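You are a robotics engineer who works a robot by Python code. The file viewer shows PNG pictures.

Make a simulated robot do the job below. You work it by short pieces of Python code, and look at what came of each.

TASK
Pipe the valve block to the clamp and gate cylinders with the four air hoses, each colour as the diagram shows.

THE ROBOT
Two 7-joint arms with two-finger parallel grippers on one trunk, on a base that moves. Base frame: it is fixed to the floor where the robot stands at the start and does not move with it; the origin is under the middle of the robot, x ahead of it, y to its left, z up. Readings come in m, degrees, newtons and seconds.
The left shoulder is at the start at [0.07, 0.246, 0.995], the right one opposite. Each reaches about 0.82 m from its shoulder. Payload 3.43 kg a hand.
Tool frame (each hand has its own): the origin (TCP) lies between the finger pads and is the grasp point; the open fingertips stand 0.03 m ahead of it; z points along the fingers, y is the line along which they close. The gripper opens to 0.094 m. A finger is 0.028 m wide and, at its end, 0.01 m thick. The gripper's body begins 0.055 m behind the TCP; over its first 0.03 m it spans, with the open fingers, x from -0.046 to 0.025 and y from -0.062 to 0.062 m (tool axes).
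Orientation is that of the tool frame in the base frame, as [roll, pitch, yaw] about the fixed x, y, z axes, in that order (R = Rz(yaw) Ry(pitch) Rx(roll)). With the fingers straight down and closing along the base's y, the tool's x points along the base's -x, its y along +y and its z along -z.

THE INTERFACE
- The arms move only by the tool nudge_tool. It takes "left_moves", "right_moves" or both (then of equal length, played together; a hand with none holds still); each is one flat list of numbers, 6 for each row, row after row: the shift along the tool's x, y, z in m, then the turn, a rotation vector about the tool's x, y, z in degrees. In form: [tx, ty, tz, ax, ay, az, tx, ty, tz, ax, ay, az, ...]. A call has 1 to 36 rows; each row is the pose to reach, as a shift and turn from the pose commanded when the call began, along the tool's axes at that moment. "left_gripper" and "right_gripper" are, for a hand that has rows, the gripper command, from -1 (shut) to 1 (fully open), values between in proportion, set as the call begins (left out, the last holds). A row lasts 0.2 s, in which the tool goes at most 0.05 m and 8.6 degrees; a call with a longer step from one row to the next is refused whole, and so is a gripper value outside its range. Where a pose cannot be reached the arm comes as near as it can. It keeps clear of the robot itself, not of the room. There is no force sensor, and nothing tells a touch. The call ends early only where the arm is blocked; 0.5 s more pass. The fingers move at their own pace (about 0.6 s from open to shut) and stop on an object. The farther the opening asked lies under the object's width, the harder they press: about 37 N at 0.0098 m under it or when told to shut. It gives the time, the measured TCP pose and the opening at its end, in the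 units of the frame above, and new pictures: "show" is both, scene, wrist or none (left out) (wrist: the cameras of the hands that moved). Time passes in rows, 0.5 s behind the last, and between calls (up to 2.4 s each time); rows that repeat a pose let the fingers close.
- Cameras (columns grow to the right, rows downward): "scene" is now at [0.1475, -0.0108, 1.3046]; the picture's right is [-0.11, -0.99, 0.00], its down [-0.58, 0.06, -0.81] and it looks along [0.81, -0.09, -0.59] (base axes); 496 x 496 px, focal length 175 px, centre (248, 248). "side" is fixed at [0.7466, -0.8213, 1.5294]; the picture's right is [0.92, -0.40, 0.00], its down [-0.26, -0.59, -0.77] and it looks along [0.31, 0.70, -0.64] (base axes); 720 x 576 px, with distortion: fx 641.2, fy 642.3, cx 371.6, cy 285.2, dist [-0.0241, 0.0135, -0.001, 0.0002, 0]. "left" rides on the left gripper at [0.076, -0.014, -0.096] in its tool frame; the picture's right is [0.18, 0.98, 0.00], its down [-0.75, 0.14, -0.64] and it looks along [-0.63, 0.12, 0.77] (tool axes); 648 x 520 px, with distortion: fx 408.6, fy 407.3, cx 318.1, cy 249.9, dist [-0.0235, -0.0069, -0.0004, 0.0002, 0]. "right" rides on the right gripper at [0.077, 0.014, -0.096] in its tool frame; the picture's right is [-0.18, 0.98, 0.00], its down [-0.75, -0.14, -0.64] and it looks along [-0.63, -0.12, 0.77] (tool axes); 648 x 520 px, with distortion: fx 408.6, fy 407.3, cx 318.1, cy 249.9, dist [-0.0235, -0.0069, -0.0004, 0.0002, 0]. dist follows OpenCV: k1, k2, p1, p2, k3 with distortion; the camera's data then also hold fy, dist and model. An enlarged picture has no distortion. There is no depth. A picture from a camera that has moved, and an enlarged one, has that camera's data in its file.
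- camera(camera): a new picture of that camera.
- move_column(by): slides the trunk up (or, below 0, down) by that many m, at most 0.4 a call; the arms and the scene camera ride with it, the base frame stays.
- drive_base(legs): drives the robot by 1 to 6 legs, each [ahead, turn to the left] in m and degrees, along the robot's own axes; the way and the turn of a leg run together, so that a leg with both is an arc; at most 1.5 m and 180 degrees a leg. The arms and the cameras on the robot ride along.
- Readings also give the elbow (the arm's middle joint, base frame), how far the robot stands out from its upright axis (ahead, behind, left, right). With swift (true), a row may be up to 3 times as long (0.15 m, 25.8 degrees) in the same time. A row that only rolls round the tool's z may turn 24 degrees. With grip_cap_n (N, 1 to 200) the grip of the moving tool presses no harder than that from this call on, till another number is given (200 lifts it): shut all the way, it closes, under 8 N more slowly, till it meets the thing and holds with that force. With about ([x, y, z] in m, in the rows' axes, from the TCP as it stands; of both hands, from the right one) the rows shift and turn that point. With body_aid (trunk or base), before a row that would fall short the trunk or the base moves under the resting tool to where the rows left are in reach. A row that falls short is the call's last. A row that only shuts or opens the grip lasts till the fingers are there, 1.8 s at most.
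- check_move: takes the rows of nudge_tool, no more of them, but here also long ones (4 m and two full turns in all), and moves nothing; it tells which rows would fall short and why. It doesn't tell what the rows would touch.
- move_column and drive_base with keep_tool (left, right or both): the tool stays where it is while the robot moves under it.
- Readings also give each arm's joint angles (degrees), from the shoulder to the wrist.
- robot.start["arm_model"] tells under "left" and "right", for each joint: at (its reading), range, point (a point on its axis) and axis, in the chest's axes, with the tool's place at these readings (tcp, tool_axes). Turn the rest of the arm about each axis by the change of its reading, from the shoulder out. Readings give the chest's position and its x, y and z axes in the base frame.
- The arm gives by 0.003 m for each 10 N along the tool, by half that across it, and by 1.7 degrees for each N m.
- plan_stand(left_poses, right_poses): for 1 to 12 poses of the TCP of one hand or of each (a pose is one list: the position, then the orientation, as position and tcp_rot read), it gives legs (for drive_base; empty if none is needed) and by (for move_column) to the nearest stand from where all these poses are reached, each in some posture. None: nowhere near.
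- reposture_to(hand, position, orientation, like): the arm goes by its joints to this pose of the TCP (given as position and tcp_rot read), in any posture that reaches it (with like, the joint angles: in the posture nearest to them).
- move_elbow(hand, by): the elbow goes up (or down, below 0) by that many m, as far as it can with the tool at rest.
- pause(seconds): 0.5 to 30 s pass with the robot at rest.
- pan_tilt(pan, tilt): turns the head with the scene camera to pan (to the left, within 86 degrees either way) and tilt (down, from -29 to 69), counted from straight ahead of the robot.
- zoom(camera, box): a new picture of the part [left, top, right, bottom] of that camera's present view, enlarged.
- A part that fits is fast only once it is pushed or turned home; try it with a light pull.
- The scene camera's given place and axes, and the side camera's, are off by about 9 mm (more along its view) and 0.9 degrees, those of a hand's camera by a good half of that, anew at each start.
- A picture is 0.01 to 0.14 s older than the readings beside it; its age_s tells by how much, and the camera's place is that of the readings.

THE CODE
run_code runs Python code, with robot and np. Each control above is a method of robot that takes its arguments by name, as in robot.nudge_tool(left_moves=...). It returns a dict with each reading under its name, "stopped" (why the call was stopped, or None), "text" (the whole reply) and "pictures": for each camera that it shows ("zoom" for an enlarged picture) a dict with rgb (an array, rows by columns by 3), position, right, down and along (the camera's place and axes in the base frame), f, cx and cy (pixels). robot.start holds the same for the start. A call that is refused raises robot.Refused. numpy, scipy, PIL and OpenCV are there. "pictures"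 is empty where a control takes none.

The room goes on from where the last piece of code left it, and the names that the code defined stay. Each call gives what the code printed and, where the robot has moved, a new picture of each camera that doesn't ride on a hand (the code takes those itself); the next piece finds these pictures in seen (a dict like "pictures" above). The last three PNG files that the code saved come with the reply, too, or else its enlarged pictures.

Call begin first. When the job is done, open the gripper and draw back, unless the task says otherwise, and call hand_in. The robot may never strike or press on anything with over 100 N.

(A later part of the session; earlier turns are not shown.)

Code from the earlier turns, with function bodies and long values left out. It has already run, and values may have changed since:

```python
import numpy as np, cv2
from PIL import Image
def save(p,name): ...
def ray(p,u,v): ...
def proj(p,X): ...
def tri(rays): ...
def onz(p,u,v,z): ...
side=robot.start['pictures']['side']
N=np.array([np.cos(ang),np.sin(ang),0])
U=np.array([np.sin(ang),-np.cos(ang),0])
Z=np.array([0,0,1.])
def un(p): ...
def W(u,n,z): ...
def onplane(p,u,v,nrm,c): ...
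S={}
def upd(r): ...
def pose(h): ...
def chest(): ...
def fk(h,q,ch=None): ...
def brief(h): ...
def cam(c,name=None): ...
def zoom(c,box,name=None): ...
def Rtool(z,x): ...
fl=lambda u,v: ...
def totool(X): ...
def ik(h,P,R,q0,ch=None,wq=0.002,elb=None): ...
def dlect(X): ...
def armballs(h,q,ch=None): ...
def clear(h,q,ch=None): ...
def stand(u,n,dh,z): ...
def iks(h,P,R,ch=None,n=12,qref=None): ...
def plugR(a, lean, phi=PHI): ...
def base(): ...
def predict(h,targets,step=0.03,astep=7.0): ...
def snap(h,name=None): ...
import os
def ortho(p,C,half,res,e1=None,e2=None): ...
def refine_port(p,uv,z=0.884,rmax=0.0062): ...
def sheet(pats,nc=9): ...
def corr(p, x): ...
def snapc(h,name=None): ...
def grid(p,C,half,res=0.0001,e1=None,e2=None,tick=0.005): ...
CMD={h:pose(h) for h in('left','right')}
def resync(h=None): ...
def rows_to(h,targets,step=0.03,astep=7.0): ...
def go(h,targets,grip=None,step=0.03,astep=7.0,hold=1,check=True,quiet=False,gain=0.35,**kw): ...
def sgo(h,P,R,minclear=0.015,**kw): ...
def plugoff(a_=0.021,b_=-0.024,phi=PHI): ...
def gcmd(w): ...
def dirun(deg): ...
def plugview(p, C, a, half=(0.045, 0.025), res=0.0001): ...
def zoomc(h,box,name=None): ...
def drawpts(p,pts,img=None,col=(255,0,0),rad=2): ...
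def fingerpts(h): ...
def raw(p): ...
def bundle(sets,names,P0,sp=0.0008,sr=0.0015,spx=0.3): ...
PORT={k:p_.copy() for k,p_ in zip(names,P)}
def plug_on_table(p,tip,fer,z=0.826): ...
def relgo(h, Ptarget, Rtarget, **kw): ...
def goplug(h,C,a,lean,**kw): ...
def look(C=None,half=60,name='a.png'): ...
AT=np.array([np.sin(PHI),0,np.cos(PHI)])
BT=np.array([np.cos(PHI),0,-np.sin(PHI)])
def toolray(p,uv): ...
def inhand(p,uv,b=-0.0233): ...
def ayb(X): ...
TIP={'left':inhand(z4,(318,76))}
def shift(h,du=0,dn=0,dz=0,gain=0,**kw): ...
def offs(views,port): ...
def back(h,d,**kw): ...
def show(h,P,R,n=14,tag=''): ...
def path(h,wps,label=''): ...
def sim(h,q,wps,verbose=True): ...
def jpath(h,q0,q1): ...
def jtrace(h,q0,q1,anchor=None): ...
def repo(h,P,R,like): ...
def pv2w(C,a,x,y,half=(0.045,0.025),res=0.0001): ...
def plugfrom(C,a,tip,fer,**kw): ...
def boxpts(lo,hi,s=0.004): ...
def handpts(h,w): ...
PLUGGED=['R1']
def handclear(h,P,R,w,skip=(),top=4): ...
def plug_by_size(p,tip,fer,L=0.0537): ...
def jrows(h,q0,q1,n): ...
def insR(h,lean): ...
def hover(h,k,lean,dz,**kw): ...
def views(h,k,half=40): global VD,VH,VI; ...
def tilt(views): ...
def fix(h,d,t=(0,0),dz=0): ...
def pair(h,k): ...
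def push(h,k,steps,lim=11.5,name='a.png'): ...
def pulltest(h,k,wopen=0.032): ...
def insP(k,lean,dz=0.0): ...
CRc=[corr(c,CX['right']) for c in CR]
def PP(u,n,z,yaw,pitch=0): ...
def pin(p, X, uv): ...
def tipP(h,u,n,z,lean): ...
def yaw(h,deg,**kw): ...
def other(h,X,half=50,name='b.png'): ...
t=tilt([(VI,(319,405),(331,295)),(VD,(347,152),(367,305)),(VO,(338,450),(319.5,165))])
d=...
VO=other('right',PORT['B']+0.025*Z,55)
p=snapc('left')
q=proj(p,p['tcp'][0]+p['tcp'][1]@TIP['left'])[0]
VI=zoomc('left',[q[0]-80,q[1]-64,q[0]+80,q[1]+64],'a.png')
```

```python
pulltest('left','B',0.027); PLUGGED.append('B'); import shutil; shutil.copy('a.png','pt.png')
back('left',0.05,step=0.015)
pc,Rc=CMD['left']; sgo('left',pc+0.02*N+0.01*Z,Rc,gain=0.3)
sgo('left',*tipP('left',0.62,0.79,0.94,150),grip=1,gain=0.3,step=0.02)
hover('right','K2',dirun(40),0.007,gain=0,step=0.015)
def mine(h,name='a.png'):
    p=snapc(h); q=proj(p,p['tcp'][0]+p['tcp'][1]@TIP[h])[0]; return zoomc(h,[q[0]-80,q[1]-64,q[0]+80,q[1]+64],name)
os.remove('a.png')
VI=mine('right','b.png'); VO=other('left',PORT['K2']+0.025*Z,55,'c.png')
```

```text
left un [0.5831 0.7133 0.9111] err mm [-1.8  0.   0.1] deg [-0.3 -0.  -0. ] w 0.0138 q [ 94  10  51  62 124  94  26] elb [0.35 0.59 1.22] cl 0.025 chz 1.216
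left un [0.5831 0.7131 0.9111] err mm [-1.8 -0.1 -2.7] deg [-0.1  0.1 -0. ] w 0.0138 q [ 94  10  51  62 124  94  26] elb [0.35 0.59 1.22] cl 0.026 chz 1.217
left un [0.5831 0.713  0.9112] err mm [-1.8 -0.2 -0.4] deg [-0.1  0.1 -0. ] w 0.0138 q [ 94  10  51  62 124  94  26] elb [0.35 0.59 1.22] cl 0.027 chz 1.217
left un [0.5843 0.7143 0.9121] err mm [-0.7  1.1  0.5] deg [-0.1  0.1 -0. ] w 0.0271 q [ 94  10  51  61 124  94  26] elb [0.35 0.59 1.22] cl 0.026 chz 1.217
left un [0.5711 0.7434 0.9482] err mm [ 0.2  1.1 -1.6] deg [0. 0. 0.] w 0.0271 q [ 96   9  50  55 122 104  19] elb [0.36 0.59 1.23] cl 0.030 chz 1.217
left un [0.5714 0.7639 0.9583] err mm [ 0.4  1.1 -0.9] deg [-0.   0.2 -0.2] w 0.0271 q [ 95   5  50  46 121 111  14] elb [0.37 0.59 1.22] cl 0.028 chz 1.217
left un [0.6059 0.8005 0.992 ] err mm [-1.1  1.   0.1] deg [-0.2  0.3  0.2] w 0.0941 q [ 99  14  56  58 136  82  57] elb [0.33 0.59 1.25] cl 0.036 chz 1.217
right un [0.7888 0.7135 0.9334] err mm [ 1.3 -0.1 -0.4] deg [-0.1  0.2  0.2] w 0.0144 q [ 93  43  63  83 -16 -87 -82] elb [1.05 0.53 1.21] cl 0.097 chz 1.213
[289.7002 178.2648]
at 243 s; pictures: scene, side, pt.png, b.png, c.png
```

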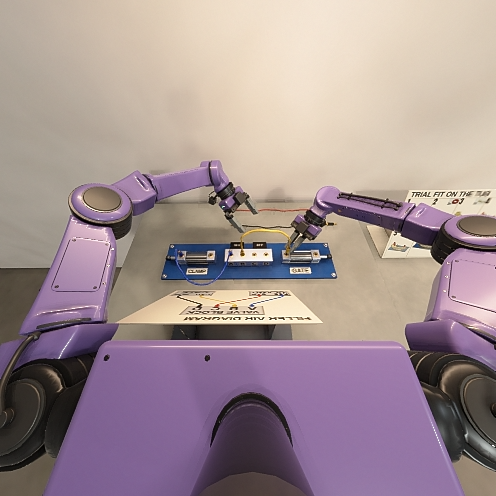

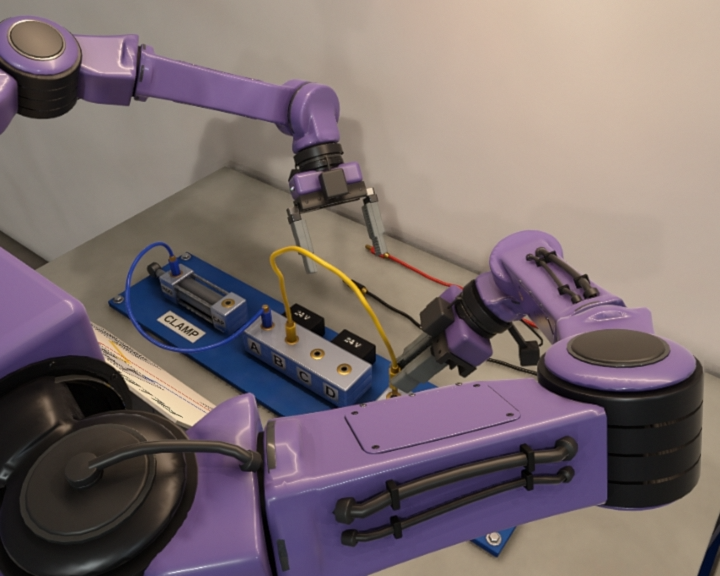

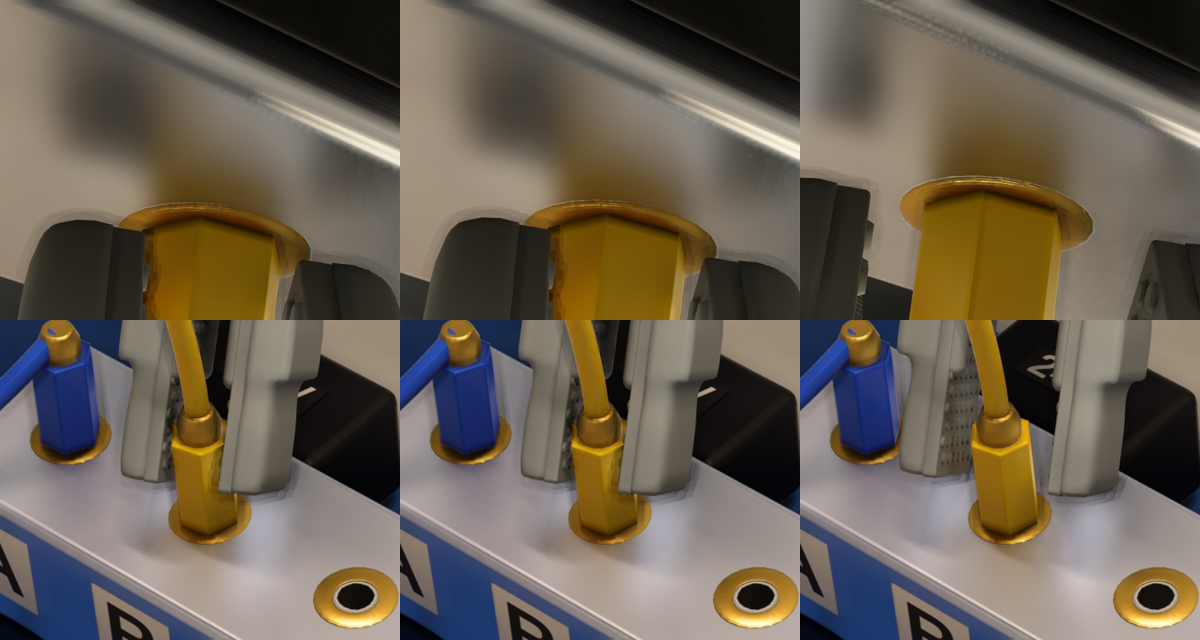

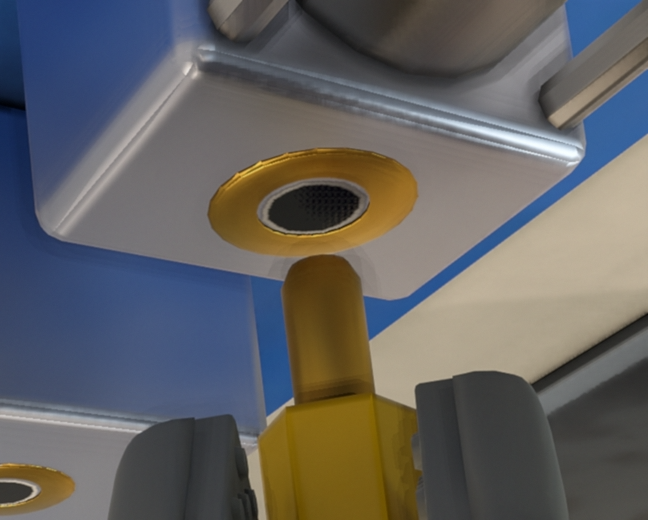

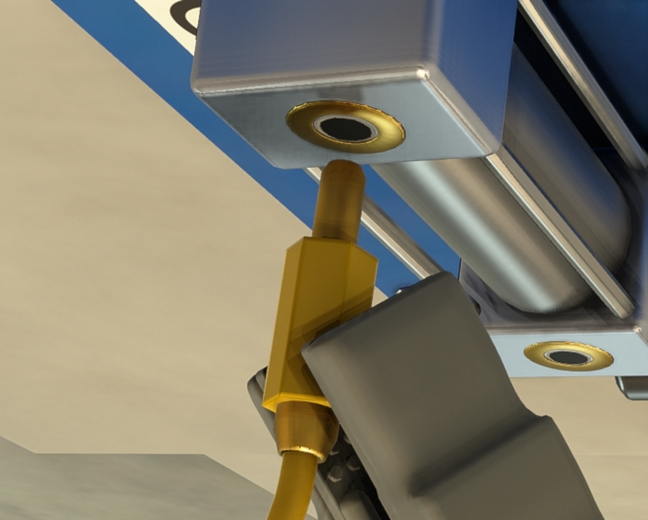

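```python
t=tilt([(VI,(333.5,398),(322,290)),(VO,(301,452),(342.5,180))])
d=offs([(VI,(322,290),(313,207),3),(VO,(342.5,180),(346,129),2.5)],PORT['K2'])
fix('right',d,t,-0.004)
VI=mine('right','b.png'); VO=other('left',PORT['K2']+0.025*Z,55,'c.png')
```

```text
normal [ 0.578 -0.816  0.014]
 normal [0.472 0.881 0.017]
 tip direction du,dn per unit down (deg) [1.7 0.2]
 normal [-0.58  0.81] off mm -0.11
 normal [-0.47 -0.88] off mm 0.57
 du,dn mm [-0.41 -0.43]
right un [0.7892 0.7145 0.9297] err mm [0.6 1.1 0.4] deg [ 0.  0. -0.] w 0.0144 q [ 92  44  63  82 -16 -87 -84] elb [1.05 0.53 1.21] cl 0.097 chz 1.213
[289.6795 178.4218]
at 244 s; pictures: scene, side, b.png, c.png
```

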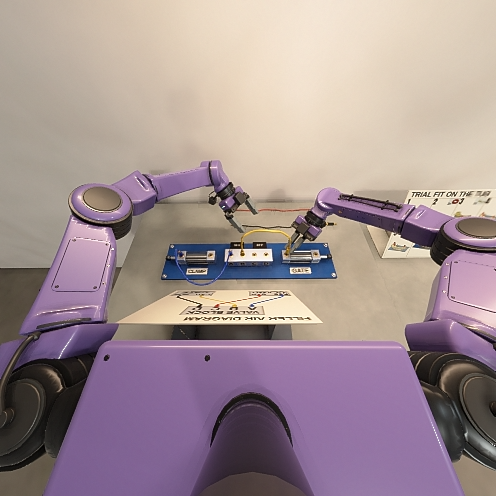

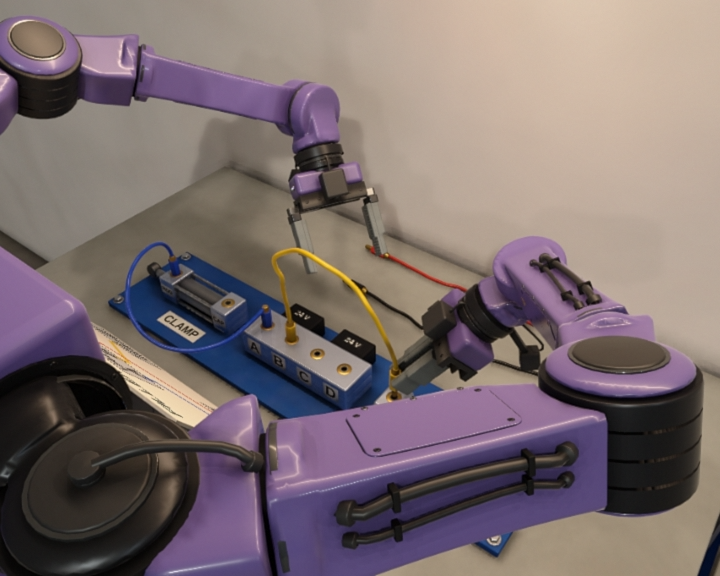

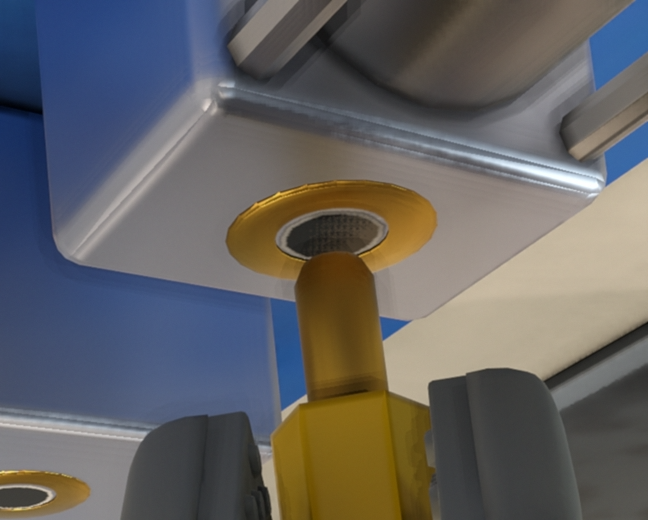

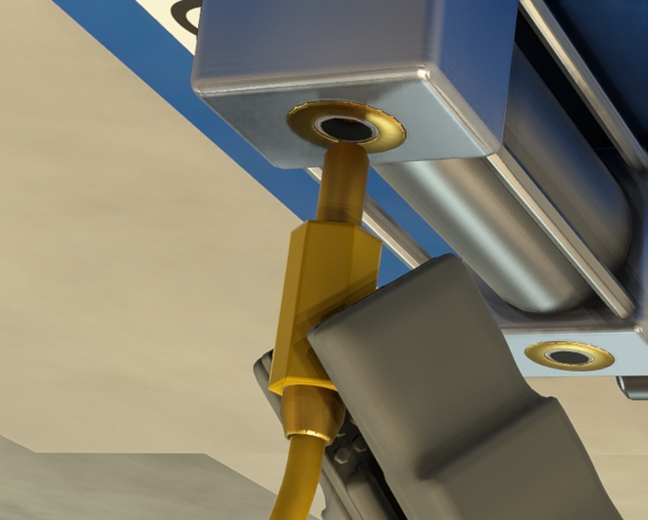

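```python
def pair(h,k):
    p=snapc(h); q=proj(p,p['tcp'][0]+p['tcp'][1]@(TIP[h]-0.008*AT))[0]
    a=zoomc(h,[q[0]-60,q[1]-48,q[0]+60,q[1]+48]); o='left' if h=='right' else 'right'
    p=snapc(o); q=proj(p,PORT[k]+0.015*Z)[0]; x0=np.clip(q[0]-55,0,538); y0=np.clip(q[1]-44,0,432); b=zoomc(o,[x0,y0,x0+110,y0+88])
    return np.vstack([cv2.resize(a['rgb'],(400,320),interpolation=cv2.INTER_AREA),cv2.resize(b['rgb'],(400,320),interpolation=cv2.INTER_AREA)])
d=offs([(VI,(335,288),(332,234),3),(VO,(346,163),(346,129),2.5)],PORT['K2']); fix('right',d)
push('right','K2',[0.008,0.008,0.005,0.003,0.003])
```

```text
normal [-0.58  0.82] off mm -0.27
 normal [-0.47 -0.88] off mm 0.78
 du,dn mm [-0.45 -0.64]
right un [0.7883 0.713  0.9293] err mm [0.1 0.3 0. ] deg [ 0.1 -0.1  0.1] w 0.0144 q [ 92  43  63  83 -16 -86 -84] elb [1.05 0.53 1.21] cl 0.097 chz 1.213
right un [0.7905 0.7136 0.9226] err mm [2.3 0.8 1.3] deg [-0.1 -0.   0.3] w 0.0144 q [ 92  43  63  82 -16 -86 -85] elb [1.04 0.53 1.21] cl 0.097 chz 1.213
right un [0.7897 0.713  0.9175] err mm [1.5 0.2 4.2] deg [-0.1 -0.   0.3] w 0.0144 q [ 91  42  63  81 -16 -86 -86] elb [1.04 0.53 1.2 ] cl 0.096 chz 1.213
right un [0.7894 0.7135 0.9139] err mm [1.2 0.8 5.6] deg [-0.1  0.2  0.2] w 0.0144 q [ 90  42  63  80 -16 -86 -86] elb [1.04 0.54 1.2 ] cl 0.098 chz 1.214
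right un [0.7898 0.7125 0.9101] err mm [ 1.6 -0.3  4.8] deg [-0.1  0.1  0.2] w 0.0144 q [ 90  42  63  80 -16 -86 -87] elb [1.04 0.53 1.2 ] cl 0.098 chz 1.214
right un [0.7898 0.7126 0.91  ] err mm [ 1.6 -0.2  7.7] deg [-0.2  0.2  0.1] w 0.0144 q [ 90  42  63  80 -16 -86 -87] elb [1.04 0.54 1.2 ] cl 0.097 chz 1.214
at 249 s; pictures: scene, side, a.png
```

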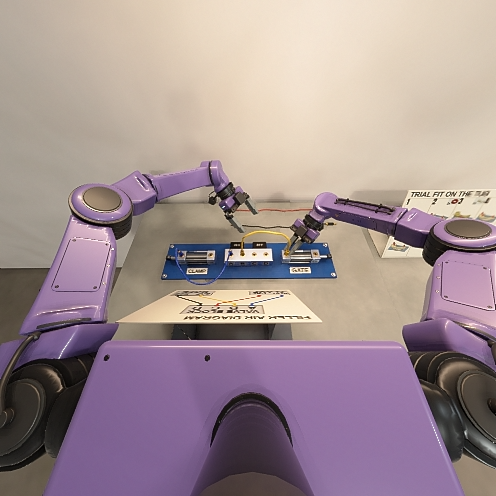

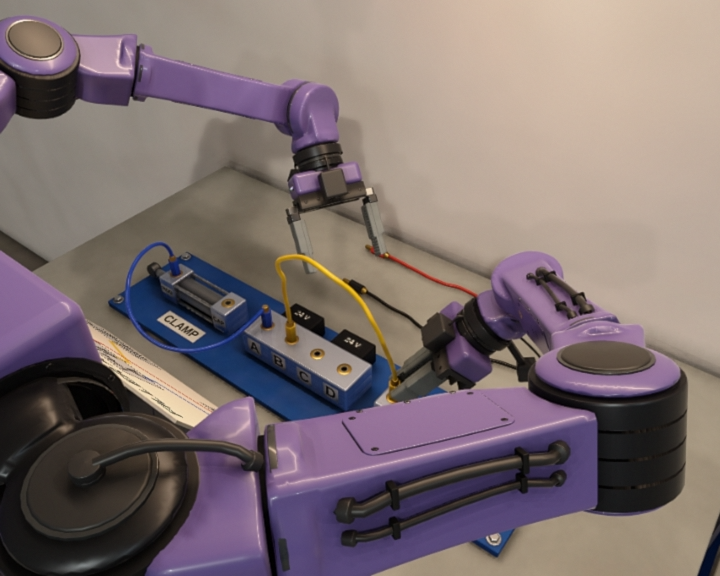

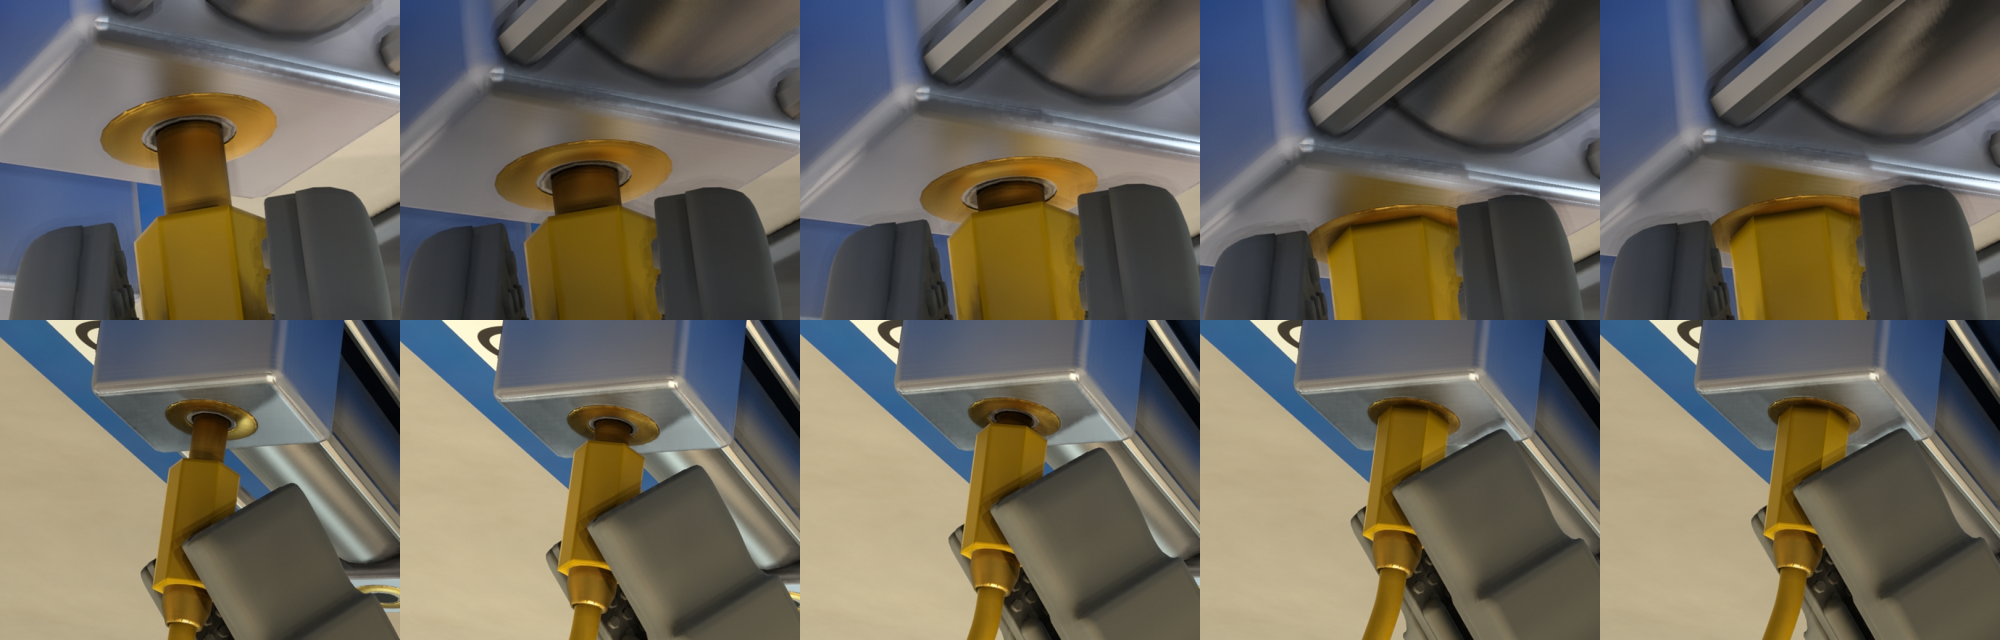

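```python
pulltest('right','K2',0.032); PLUGGED.append('K2')
back('right',0.05,step=0.015)
shift('right',0.10,0.0,0.10,gain=0.3)
Lv=snapc('left','b.png'); Hv=look(W(0.66,0.76,0.92),60,'c.png')
```

```text
right un [0.7895 0.7124 0.9102] err mm [ 1.3 -0.3  0.2] deg [-0.1 -0.1  0.1] w 0.0144 q [ 90  42  63  80 -16 -85 -86] elb [1.04 0.53 1.2 ] cl 0.096 chz 1.212
right un [0.7893 0.7123 0.9103] err mm [ 1.1 -0.5 -2.5] deg [ 0.1 -0.4  0.1] w 0.0144 q [ 91  42  62  81 -17 -85 -86] elb [1.04 0.53 1.2 ] cl 0.095 chz 1.213
right un [0.7893 0.7122 0.9106] err mm [ 1.1 -0.6 -0. ] deg [ 0.  -0.4  0.2] w 0.0144 q [ 91  42  62  81 -17 -85 -86] elb [1.04 0.53 1.2 ] cl 0.096 chz 1.213
right un [0.7876 0.7127 0.911 ] err mm [-0.6 -0.1  0.4] deg [0.  0.1 0.2] w 0.0324 q [ 90  42  63  81 -16 -85 -87] elb [1.04 0.54 1.2 ] cl 0.095 chz 1.212
right un [0.8122 0.7345 0.9488] err mm [-1.8  0.9  0.7] deg [0.  0.1 0.2] w 0.0324 q [ 94  43  63  77 -11 -93 -85] elb [1.05 0.53 1.22] cl 0.096 chz 1.212
right un [0.9151 0.7339 1.0482] err mm [ 1.8 -0.  -0.1] deg [-0.1  0.1 -0.1] w 0.0324 q [ 107   53   61   75    1 -116  -76] elb [1.09 0.49 1.25] cl 0.098 chz 1.211
at 255 s; pictures: scene, side, a.png, b.png, c.png
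```

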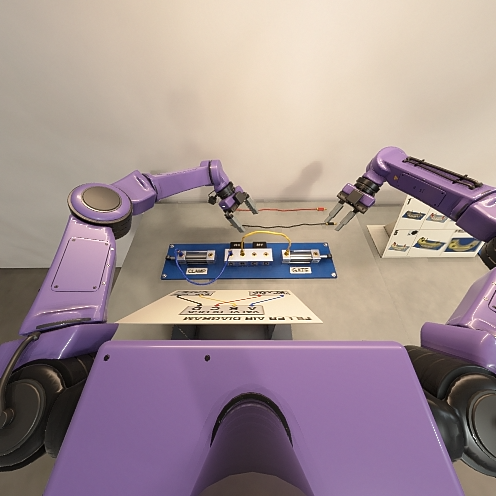

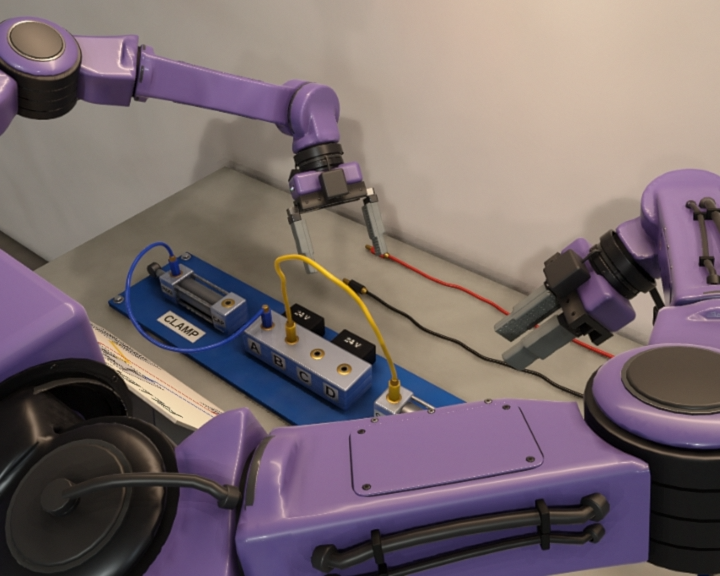

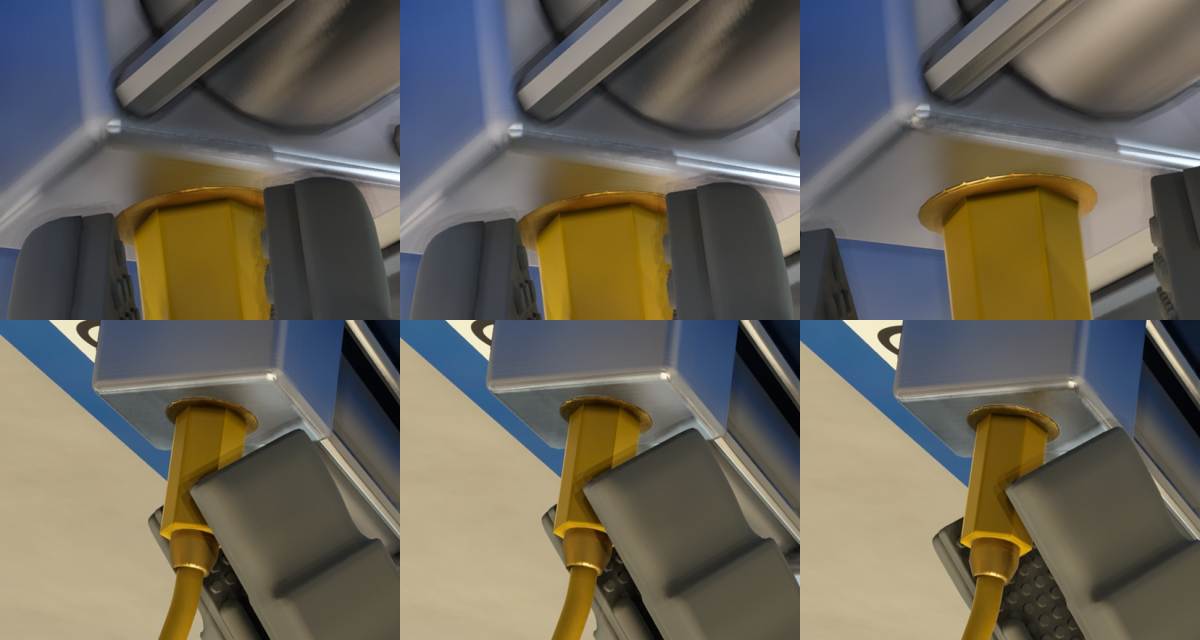

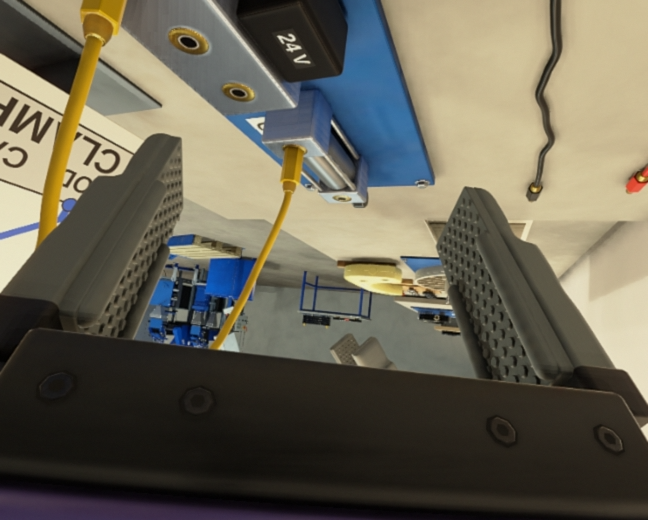

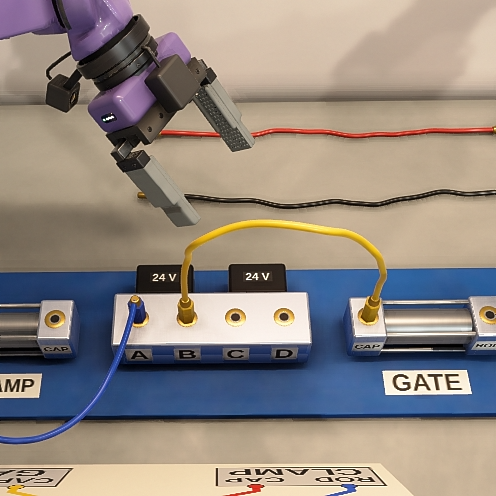

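```python
Cr=W(0.99,0.992,0.827)
def best(h,P,R,ch,q0s):
    out=[]
    for q0 in q0s:
        q,e=ik(h,P,R,q0,ch)
        out.append((round(e,4),round(clear(h,q,ch),3),q.round()))
    return sorted(out,key=lambda t:(t[0]>0.001,t[0] if t[0]>0.001 else -t[1]))[0]
q0s=[[90,10,30,40,-70,-90,-20],[90,15,60,40,-50,-90,-20],[85,0,10,40,-20,-80,-30]]
Rf=plugR(U,Z); Pf=Cr-Rf@plugoff()
for st in[(0.622,0.235,0,1.08),(0.622,0.25,0,1.08),(0.622,0.23,10,1.08),(0.72,0.21,25,1.10),(0.80,0.235,30,1.12),(0.80,0.235,35,1.12),(0.80,0.235,35,1.2),(0.82,0.235,40,1.15)]:
    ch=stand(*st); a_=np.radians(st[2]); cs=[un(ch[0]+ch[1]@np.array([0.13,y,0])) for y in np.linspace(-0.165,0.165,34)]
    gap=min(dlect(W(c_[0],c_[1],1.126))[0] for c_ in cs)
    print(st,'chest gap %.3f'%gap,'final',best('right',Pf,Rf,ch,q0s))
    for ln in(10,20,28):
        R=Rtool(W(0,np.sin(np.radians(ln)),-np.cos(np.radians(ln))),U); print('    lean',ln,best('right',Cr-R[:,2]*0.027,R,ch,q0s))
```

```text
(0.622, 0.235, 0, 1.08) chest gap 0.039 final (np.float64(0.0607), np.float64(0.012), array([  83.,   -1.,   68.,    6.,  -87., -101.,  -47.]))
    lean 10 (np.float64(0.0341), np.float64(0.06), array([ 96.,  22.,  43.,  28., -24., -75., -71.]))
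    lean 20 (np.float64(0.0002), np.float64(0.054), array([ 87.,  18.,  74.,  14., -51., -75., -74.]))
    lean 28 (np.float64(0.0001), np.float64(0.072), array([ 93.,  34.,  69.,  44., -63., -59., -64.]))
(0.622, 0.25, 0, 1.08) chest gap 0.024 final (np.float64(0.0485), np.float64(0.014), array([  82.,   -1.,   70.,    6.,  -88., -102.,  -46.]))
    lean 10 (np.float64(0.0224), np.float64(0.056), array([ 93.,  23.,  59.,  26., -37., -82., -67.]))
    lean 20 (np.float64(0.0001), np.float64(0.063), array([ 92.,  30.,  70.,  36., -56., -71., -65.]))
    lean 28 (np.float64(0.0), np.float64(0.067), array([ 95.,  38.,  67.,  52., -66., -57., -60.]))
(0.622, 0.23, 10, 1.08) chest gap 0.017 final (np.float64(0.0309), np.float64(0.004), array([  82.,   10.,   64.,    6.,  -81., -102.,  -47.]))
    lean 10 (np.float64(0.0018), np.float64(0.03), array([ 89.,  28.,  59.,  11., -32., -87., -73.]))
    lean 20 (np.float64(0.0), np.float64(0.043), array([ 96.,  48.,  66.,  48., -58., -69., -62.]))
    lean 28 (np.float64(0.0001), np.float64(0.044), array([107.,  51.,  47.,  61., -60., -50., -61.]))
(0.72, 0.21, 25, 1.1) chest gap 0.023 final (np.float64(0.0065), np.float64(0.059), array([  79.,   18.,   54.,    6.,  -66., -107.,  -40.]))
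    lean 10 (np.float64(0.0), np.float64(0.078), array([107.,  56.,  44.,  53., -45., -73., -54.]))
    lean 20 (np.float64(0.0), np.float64(0.078), array([116.,  62.,  37.,  68., -60., -58., -49.]))
    lean 28 (np.float64(0.0), np.float64(0.078), array([123.,  66.,  30.,  77., -75., -48., -42.]))
(0.8, 0.235, 30, 1.12) chest gap 0.029 final (np.float64(0.0), np.float64(0.138), array([  92.,   26.,   34.,   36.,  -48., -110.,  -18.]))
    lean 10 (np.float64(0.0001), np.float64(0.139), array([115.,  62.,  38.,  72., -55., -68., -39.]))
    lean 20 (np.float64(0.0), np.float64(0.139), array([124.,  67.,  30.,  83., -73., -57., -31.]))
    lean 28 (np.float64(0.0), np.float64(0.139), array([130.,  69.,  23.,  91., -89., -49., -21.]))
(0.8, 0.235, 35, 1.12) chest gap 0.023 final (np.float64(0.0), np.float64(0.123), array([  99.,   35.,   29.,   48.,  -49., -107.,  -14.]))
    lean 10 (np.float64(0.0), np.float64(0.123), array([125.,  72.,  30.,  76., -59., -70., -38.]))
    lean 20 (np.float64(0.0), np.float64(0.123), array([136.,  78.,  21.,  87., -78., -62., -29.]))
    lean 28 (np.float64(0.0), np.float64(0.123), array([149.,  85.,  11.,  94., -95., -59., -21.]))
(0.8, 0.235, 35, 1.2) chest gap 0.023 final (np.float64(0.0002), np.float64(0.138), array([  81.,   29.,   34.,   30.,  -50., -101.,  -20.]))
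    lean 10 (np.float64(0.0), np.float64(0.138), array([107.,  67.,  35.,  70., -59., -56., -43.]))
    lean 20 (np.float64(0.0), np.float64(0.138), array([117.,  71.,  25.,  81., -79., -44., -31.]))
    lean 28 (np.float64(0.0001), np.float64(0.138), array([ 124.,   71.,   15.,   88., -100.,  -36.,  -15.]))
(0.82, 0.235, 40, 1.15) chest gap 0.028 final (np.float64(0.0001), np.float64(0.13), array([  97.,   40.,   27.,   51.,  -49., -104.,  -12.]))
    lean 10 (np.float64(0.0), np.float64(0.13), array([129.,  79.,  25.,  79., -65., -67., -35.]))
    lean 20 (np.float64(0.0001), np.float64(0.13), array([147.,  90.,  14.,  89., -87., -66., -26.]))
    lean 28 (np.float64(0.0002), np.float64(0.13), array([ 145.,  101.,   22.,   96., -104.,  -68.,  -21.]))
at 255 s; pictures: none, as the robot has not moved
```

```python
sgo('left',*tipP('left',0.45,0.81,1.10,150),grip=gcmd(0.07),gain=0.3)
sgo('left',*tipP('left',0.27,0.70,1.13,160),gain=0.3)
sgo('right',W(0.97,0.74,1.14),plugR(W(0.5,0.5,-0.7),W(0.5,0.5,0.7)),gain=0.3)
c0,Rc0=chest()
for zc in(1.15,1.12,1.09):
    ch=(np.array([c0[0],c0[1],zc]),Rc0)
    print(zc,'left cl %.3f right cl %.3f'%(clear('left',S['left_joint angles'],ch),clear('right',S['right_joint angles'],ch)))
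    for yw in(35,45,55):
        R=plugR(dirun(yw),Z); print('   yaw',yw,best('right',Cr-R@plugoff(),R,ch,[S['right_joint angles']]+q0s))
    R=plugR(U,Z); print('   black',best('right',W(1.015,0.893,0.827)-R@plugoff(),R,ch,[S['right_joint angles']]+q0s))
print('wall',un(onz(side,226,167,0.82)),un(onz(CRc[8],1500-1296,1336-1040,0.82)))
```

```text
left un [0.4358 0.8188 1.1535] err mm [-1.2 -0.7  1.6] deg [-0.2  0.2 -0. ] w 0.0697 q [116  28  51  54 125 115  37] elb [0.26 0.55 1.31] cl 0.056 chz 1.216
left un [0.2551 0.707  1.1817] err mm [-0.5 -0.2 -0.2] deg [ 0.  -0.1 -0.1] w 0.0697 q [143  63  36  81 110 120  38] elb [0.13 0.41 1.32] cl 0.068 chz 1.215
right un [0.9695 0.7421 1.1424] err mm [-0.5  2.1  2.4] deg [ 0.  -0.2 -0.4] w 0.0324 q [ 128   63   62   99  -41 -114  -65] elb [1.11 0.43 1.3 ] cl 0.099 chz 1.215
1.15 left cl 0.027 right cl 0.075
   yaw 35 (np.float64(0.0001), np.float64(0.041), array([  82.,   12.,   57.,   29., -100.,  -70.,  -64.]))
   yaw 45 (np.float64(0.0001), np.float64(0.055), array([  86.,   22.,   58.,   46., -109.,  -65.,  -65.]))
   yaw 55 (np.float64(0.0), np.float64(0.063), array([  87.,   29.,   60.,   56., -117.,  -57.,  -71.]))
   black (np.float64(0.0), np.float64(0.041), array([  85.,   11.,   49.,   33.,  -72., -101.,  -30.]))
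1.12 left cl 0.016 right cl 0.073
   yaw 35 (np.float64(0.0001), np.float64(0.047), array([ 87.,  15.,  57.,  37., -98., -74., -62.]))
   yaw 45 (np.float64(0.0), np.float64(0.057), array([  90.,   24.,   58.,   51., -107.,  -68.,  -65.]))
   yaw 55 (np.float64(0.0), np.float64(0.065), array([  90.,   31.,   60.,   59., -115.,  -60.,  -72.]))
   black (np.float64(0.0001), np.float64(0.046), array([  90.,   14.,   48.,   39.,  -70., -104.,  -27.]))
1.09 left cl 0.015 right cl 0.077
   yaw 35 (np.float64(0.0), np.float64(0.053), array([ 91.,  18.,  58.,  42., -97., -77., -62.]))
   yaw 45 (np.float64(0.0), np.float64(0.063), array([  93.,   26.,   59.,   54., -105.,  -71.,  -66.]))
   yaw 55 (np.float64(0.0), np.float64(0.07), array([  94.,   33.,   61.,   62., -113.,  -63.,  -73.]))
   black (np.float64(0.0), np.float64(0.05), array([  94.,   16.,   48.,   44.,  -68., -107.,  -26.]))
wall [0.0762 1.0523 0.82  ] [1.0108 1.0473 0.82  ]
at 261 s; pictures: scene, side
```

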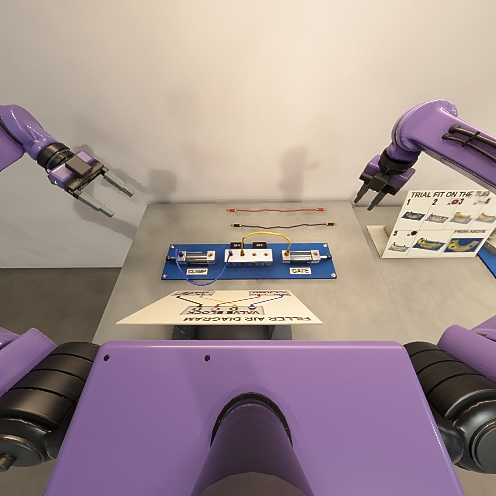

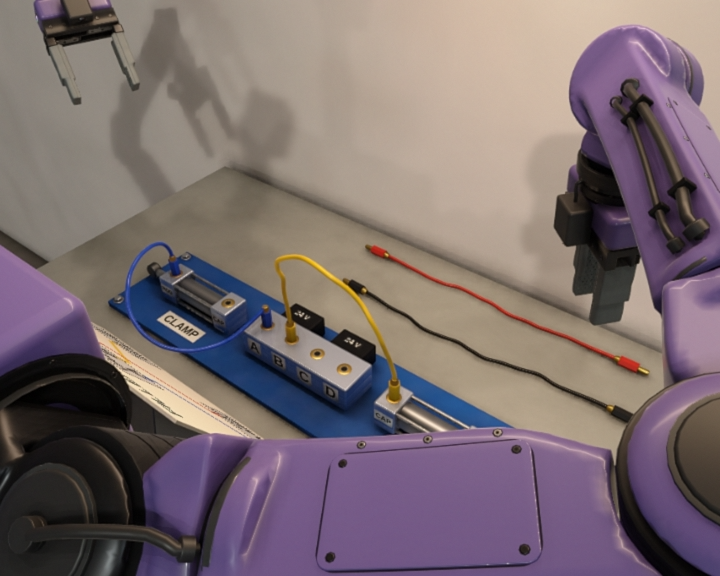

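```python
def column(z):
    z0=S['chest position'][2]; upd(robot.move_column(by=float(z-z0))); resync(); base()
    print('cl',[round(clear(h,S[h+'_joint angles']),3) for h in('left','right')])
column(1.16)
Rp=plugR(dirun(40),Z); Pp=Cr-Rp@plugoff()
sgo('right',W(0.98,0.88,1.02),Rp,grip=gcmd(0.04),gain=0.3)
sgo('right',Pp+0.06*Z,Rp,gain=0.3,step=0.02)
R1_=snapc('right','b.png'); Image.fromarray(plugview(R1_,Cr,U)).save('a.png')
```

```text
base u,n [0.6233 0.2306] dh -0.4 chest [0.6214 0.2318 1.1614] travel [-0.74, 0.1] None
cl [np.float64(0.036), np.float64(0.078)]
right un [0.9789 0.8789 1.0188] err mm [-1.1 -1.1 -1.2] deg [-0.3  0.3  0.4] w 0.0401 q [112  44  57  90 -96 -94 -50] elb [1.05 0.52 1.23] cl 0.077 chz 1.159
right un [0.9741 0.9775 0.9095] err mm [ 0.2 -1.  -1.5] deg [-0.1  0.1  0.2] w 0.0401 q [  91   21   57   48 -101  -72  -63] elb [0.95 0.58 1.15] cl 0.057 chz 1.158
at 267 s; pictures: scene, side, b.png, a.png
```

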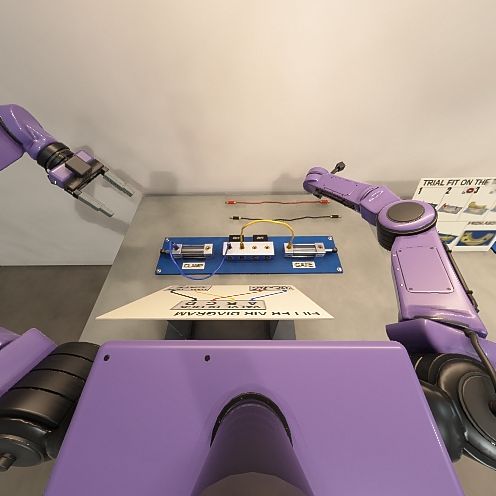

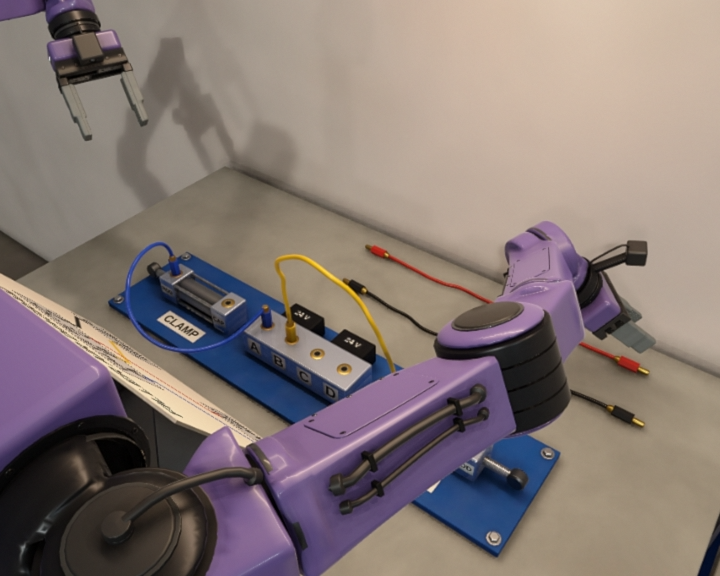

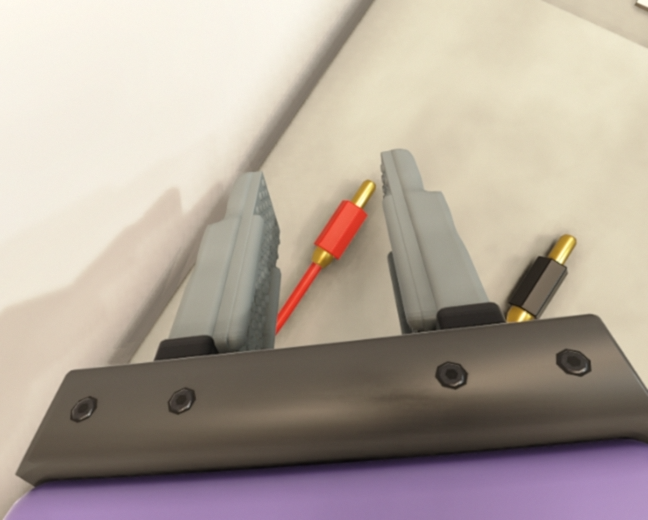

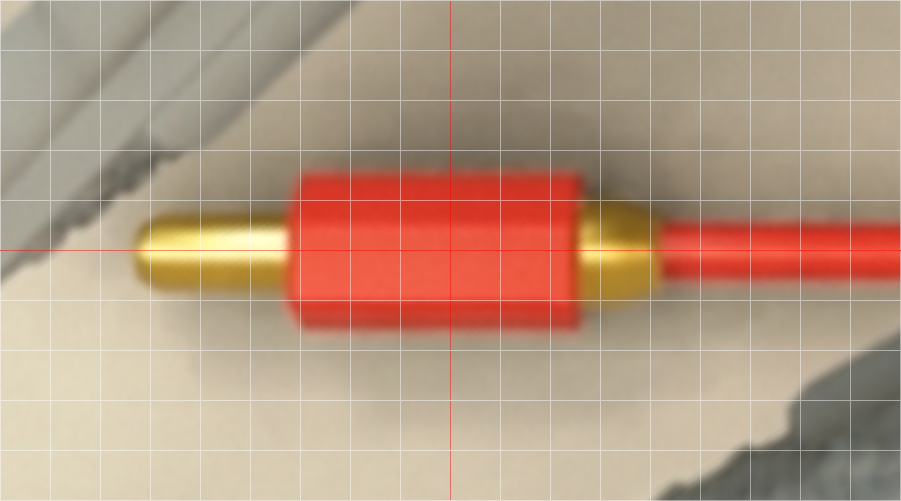

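```python
Cr2,ar2=plugfrom(Cr,U,(135,252),(662,251))
Pp=Cr2-Rp@(plugoff(0.014,-0.0235)+np.array([0,0.001,0]))
relgo('right',Pp+0.012*Z,Rp,step=0.015,gain=0.15)
r2=zoomc('right',[210,90,450,282],'a.png')
pc,Rc=CMD['right']; shift('right',0,0,0.8508-pc[2],step=0.006)
for w_ in(0.03,0.024,0.018): shift('right',grip=gcmd(w_),hold=1,quiet=True,grip_cap_n=10); print(S['right_gripper_width'])
r3=zoomc('right',[210,90,450,282],'b.png')
shift('right',grip=-1,hold=5)
r4=zoomc('right',[210,90,450,282],'c.png')
```

```text
plug [0.9906 0.9921 0.827 ] dir 0.1 len 0.0527
right un [0.977  0.9854 0.8646] err mm [-2.   0.8  1.1] deg [-0.1  0.1  0.3] w 0.0401 q [  84   16   56   36 -102  -66  -67] elb [0.92 0.59 1.12] cl 0.048 chz 1.158
right un [0.9774 0.9865 0.8506] err mm [-1.4  1.8 -0.2] deg [-0.1  0.1  0.3] w 0.0401 q [  82   14   55   31 -101  -63  -69] elb [0.91 0.59 1.1 ] cl 0.044 chz 1.158
0.0315
0.0239
0.0185
right un [0.9772 0.9854 0.8507] err mm [-1.6  0.7 -0.1] deg [-0.1  0.1 -0. ] w 0.0156 q [  82   13   55   30 -101  -64  -69] elb [0.91 0.58 1.1 ] cl 0.044 chz 1.158
at 274 s; pictures: scene, side, a.png, b.png, c.png
```

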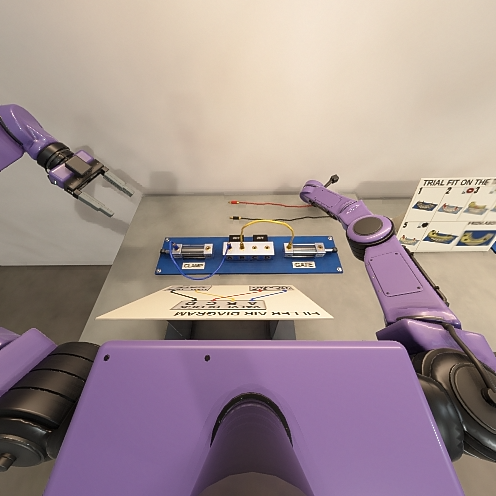

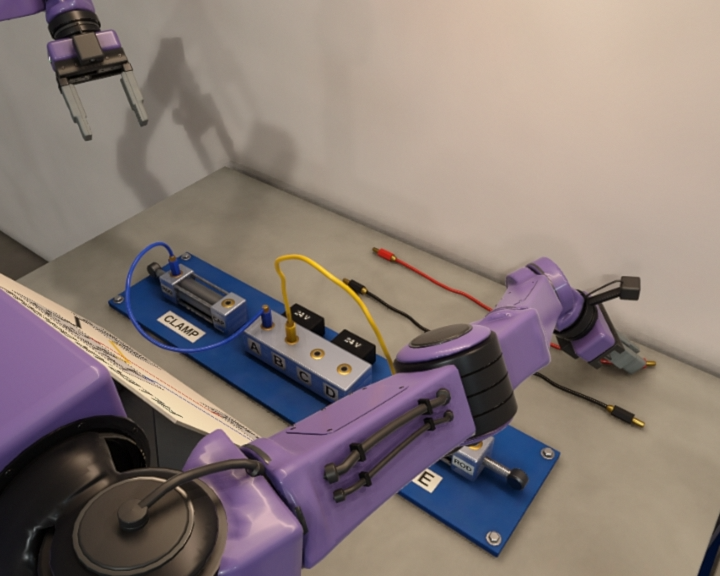

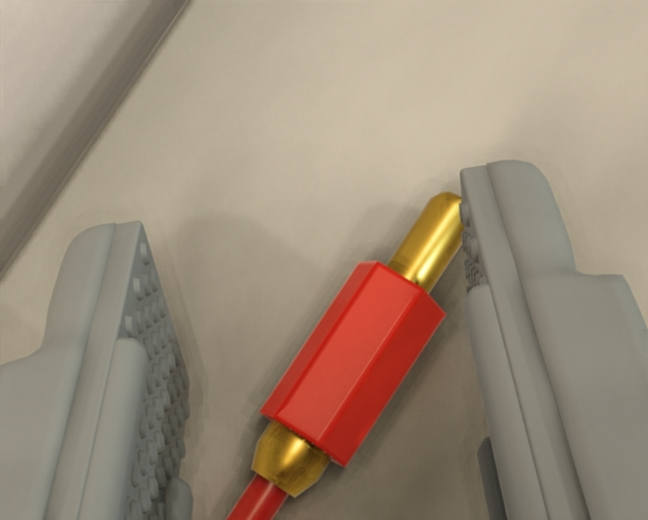

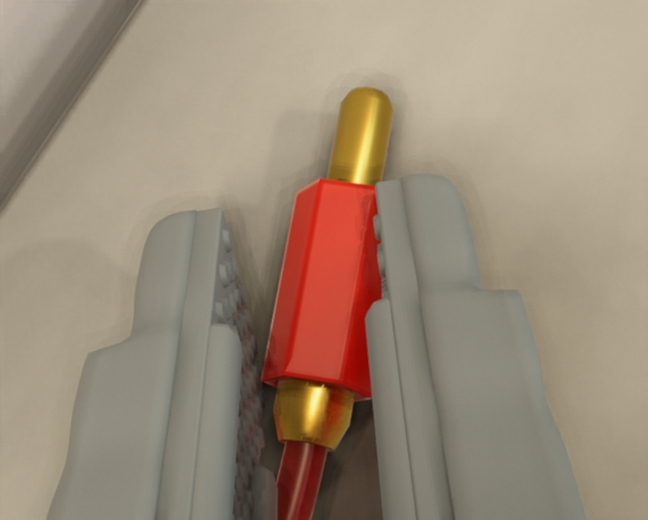

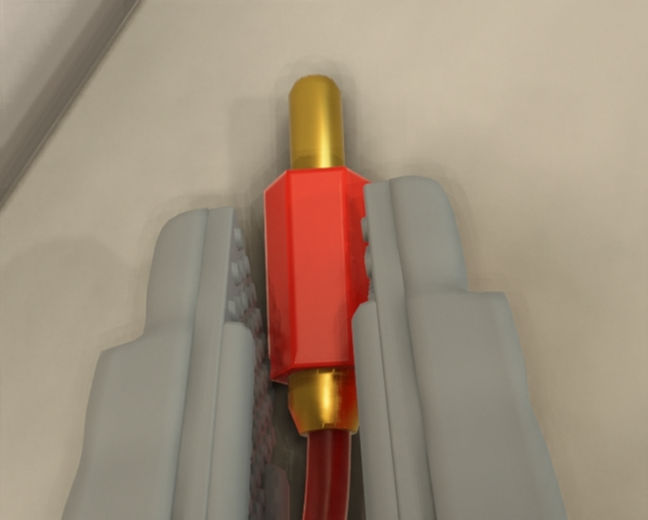

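```python
pc,Rc=CMD['right']; Cc=pc+Rc@plugoff(0.024,-0.0235); print(un(Cc))
Rn=plugR(dirun(27),Z); Cn=W(un(Cc)[0]-0.003,0.955,un(Cc)[2])
go('right',[(pc+0.004*Z,Rc),(Cn+0.004*Z-Rn@plugoff(0.024,-0.0235),Rn),(Cn-Rn@plugoff(0.024,-0.0235),Rn)],step=0.01,astep=3,gain=0)
shift('right',grip=gcmd(0.03),hold=3,grip_cap_n=200)
r5=zoomc('right',[210,90,450,282],'c.png')
```

```text
[0.9972 1.0001 0.8273]
right un [0.973  0.9445 0.8509] err mm [0.2 0.4 0.1] deg [0.3 0.1 0.3] w 0.0156 q [ 84  17  57  42 -98 -81 -49] elb [0.93 0.58 1.11] cl 0.050 chz 1.158
right un [0.9715 0.9457 0.8512] err mm [-1.3  1.6  0.4] deg [0.2 0.1 0.3] w 0.0296 q [ 84  16  57  42 -98 -81 -49] elb [0.93 0.58 1.11] cl 0.050 chz 1.158
at 276 s; pictures: scene, side, c.png
```

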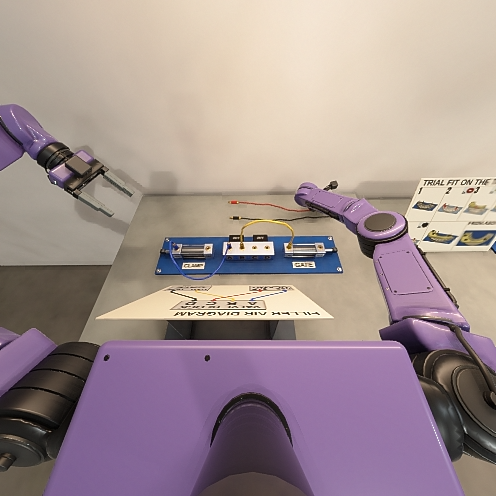

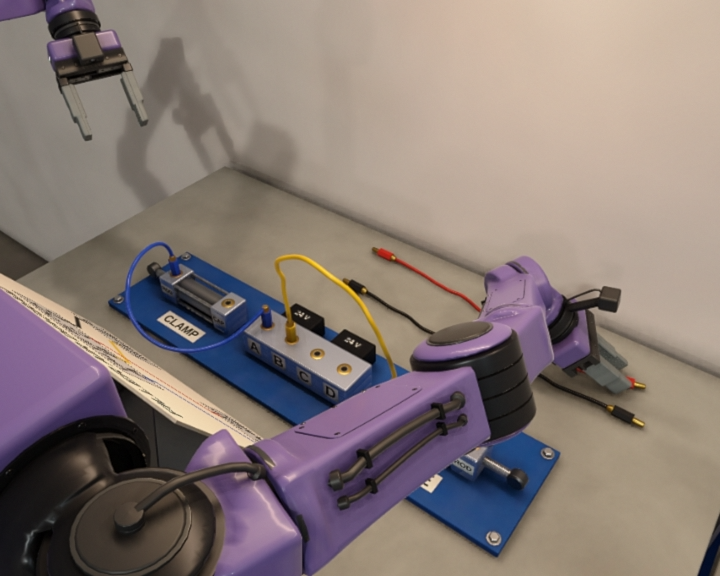

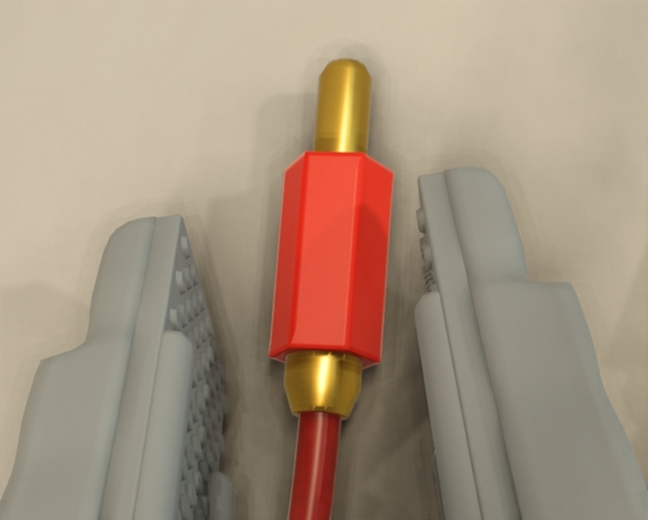

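```python
def align(h,p,tip,fer,b=-0.0237,atip=0.0517,y0=0.001):
    T=inhand(p,tip,b); F=inhand(p,fer,b); print(ayb(T),ayb(F))
    pc,Rc=CMD[h]; a=Rc@(T-F); a[2]=0; a/=np.linalg.norm(a); Rn=plugR(a,Z); Tw=pc+Rc@T
    Pn=Tw-Rn@(atip*AT+np.array([0,y0,0])+b*BT); Pn[2]=pc[2]; print('yaw %.1f'%np.degrees(np.arctan2(a@N,a@U)),un(Pn-pc))
    return Pn,Rn
Pn,Rn=align('right',r5,(346,59),(318,416))
Pn[2]=0.8503; sgo('right',Pn,Rn,gain=0,astep=3)
r6=zoomc('right',[210,90,450,282],'a.png')
shift('right',grip=-1,hold=5)
shift('right',-0.005,-0.003,0.04,step=0.015)
r7=zoomc('right',[210,90,450,282],'b.png')
```

```text
[ 0.0578  0.0103 -0.0237] [ 0.0054  0.     -0.0237]
yaw 15.9 [0.0062 0.0038 0.    ]
CHECK: right hand would fall short: row 5 (row 5: the arm is stretched; short by 0.004 m and 2.0 degrees; the last pose is in reach with the trunk moved by -0.05 m; with body_aid the robot looks for a place from which the rows are in reach)
Traceback (most recent call last):
  File "code88", line 8, in <module>
    Pn[2]=0.8503; sgo('right',Pn,Rn,gain=0,astep=3)
                  ~~~^^^^^^^^^^^^^^^^^^^^^^^^^^^^^^
  File "code21", line 39, in sgo
    r=go(h,(P,R),**kw)
  File "code21", line 24, in go
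    print('CHECK:',t); raise RuntimeError('not in reach')
                       ^^^^^^^^^^^^^^^^^^^^^^^^^^^^^^^^^^
RuntimeError: not in reach
at 276 s; pictures: scene, side
```

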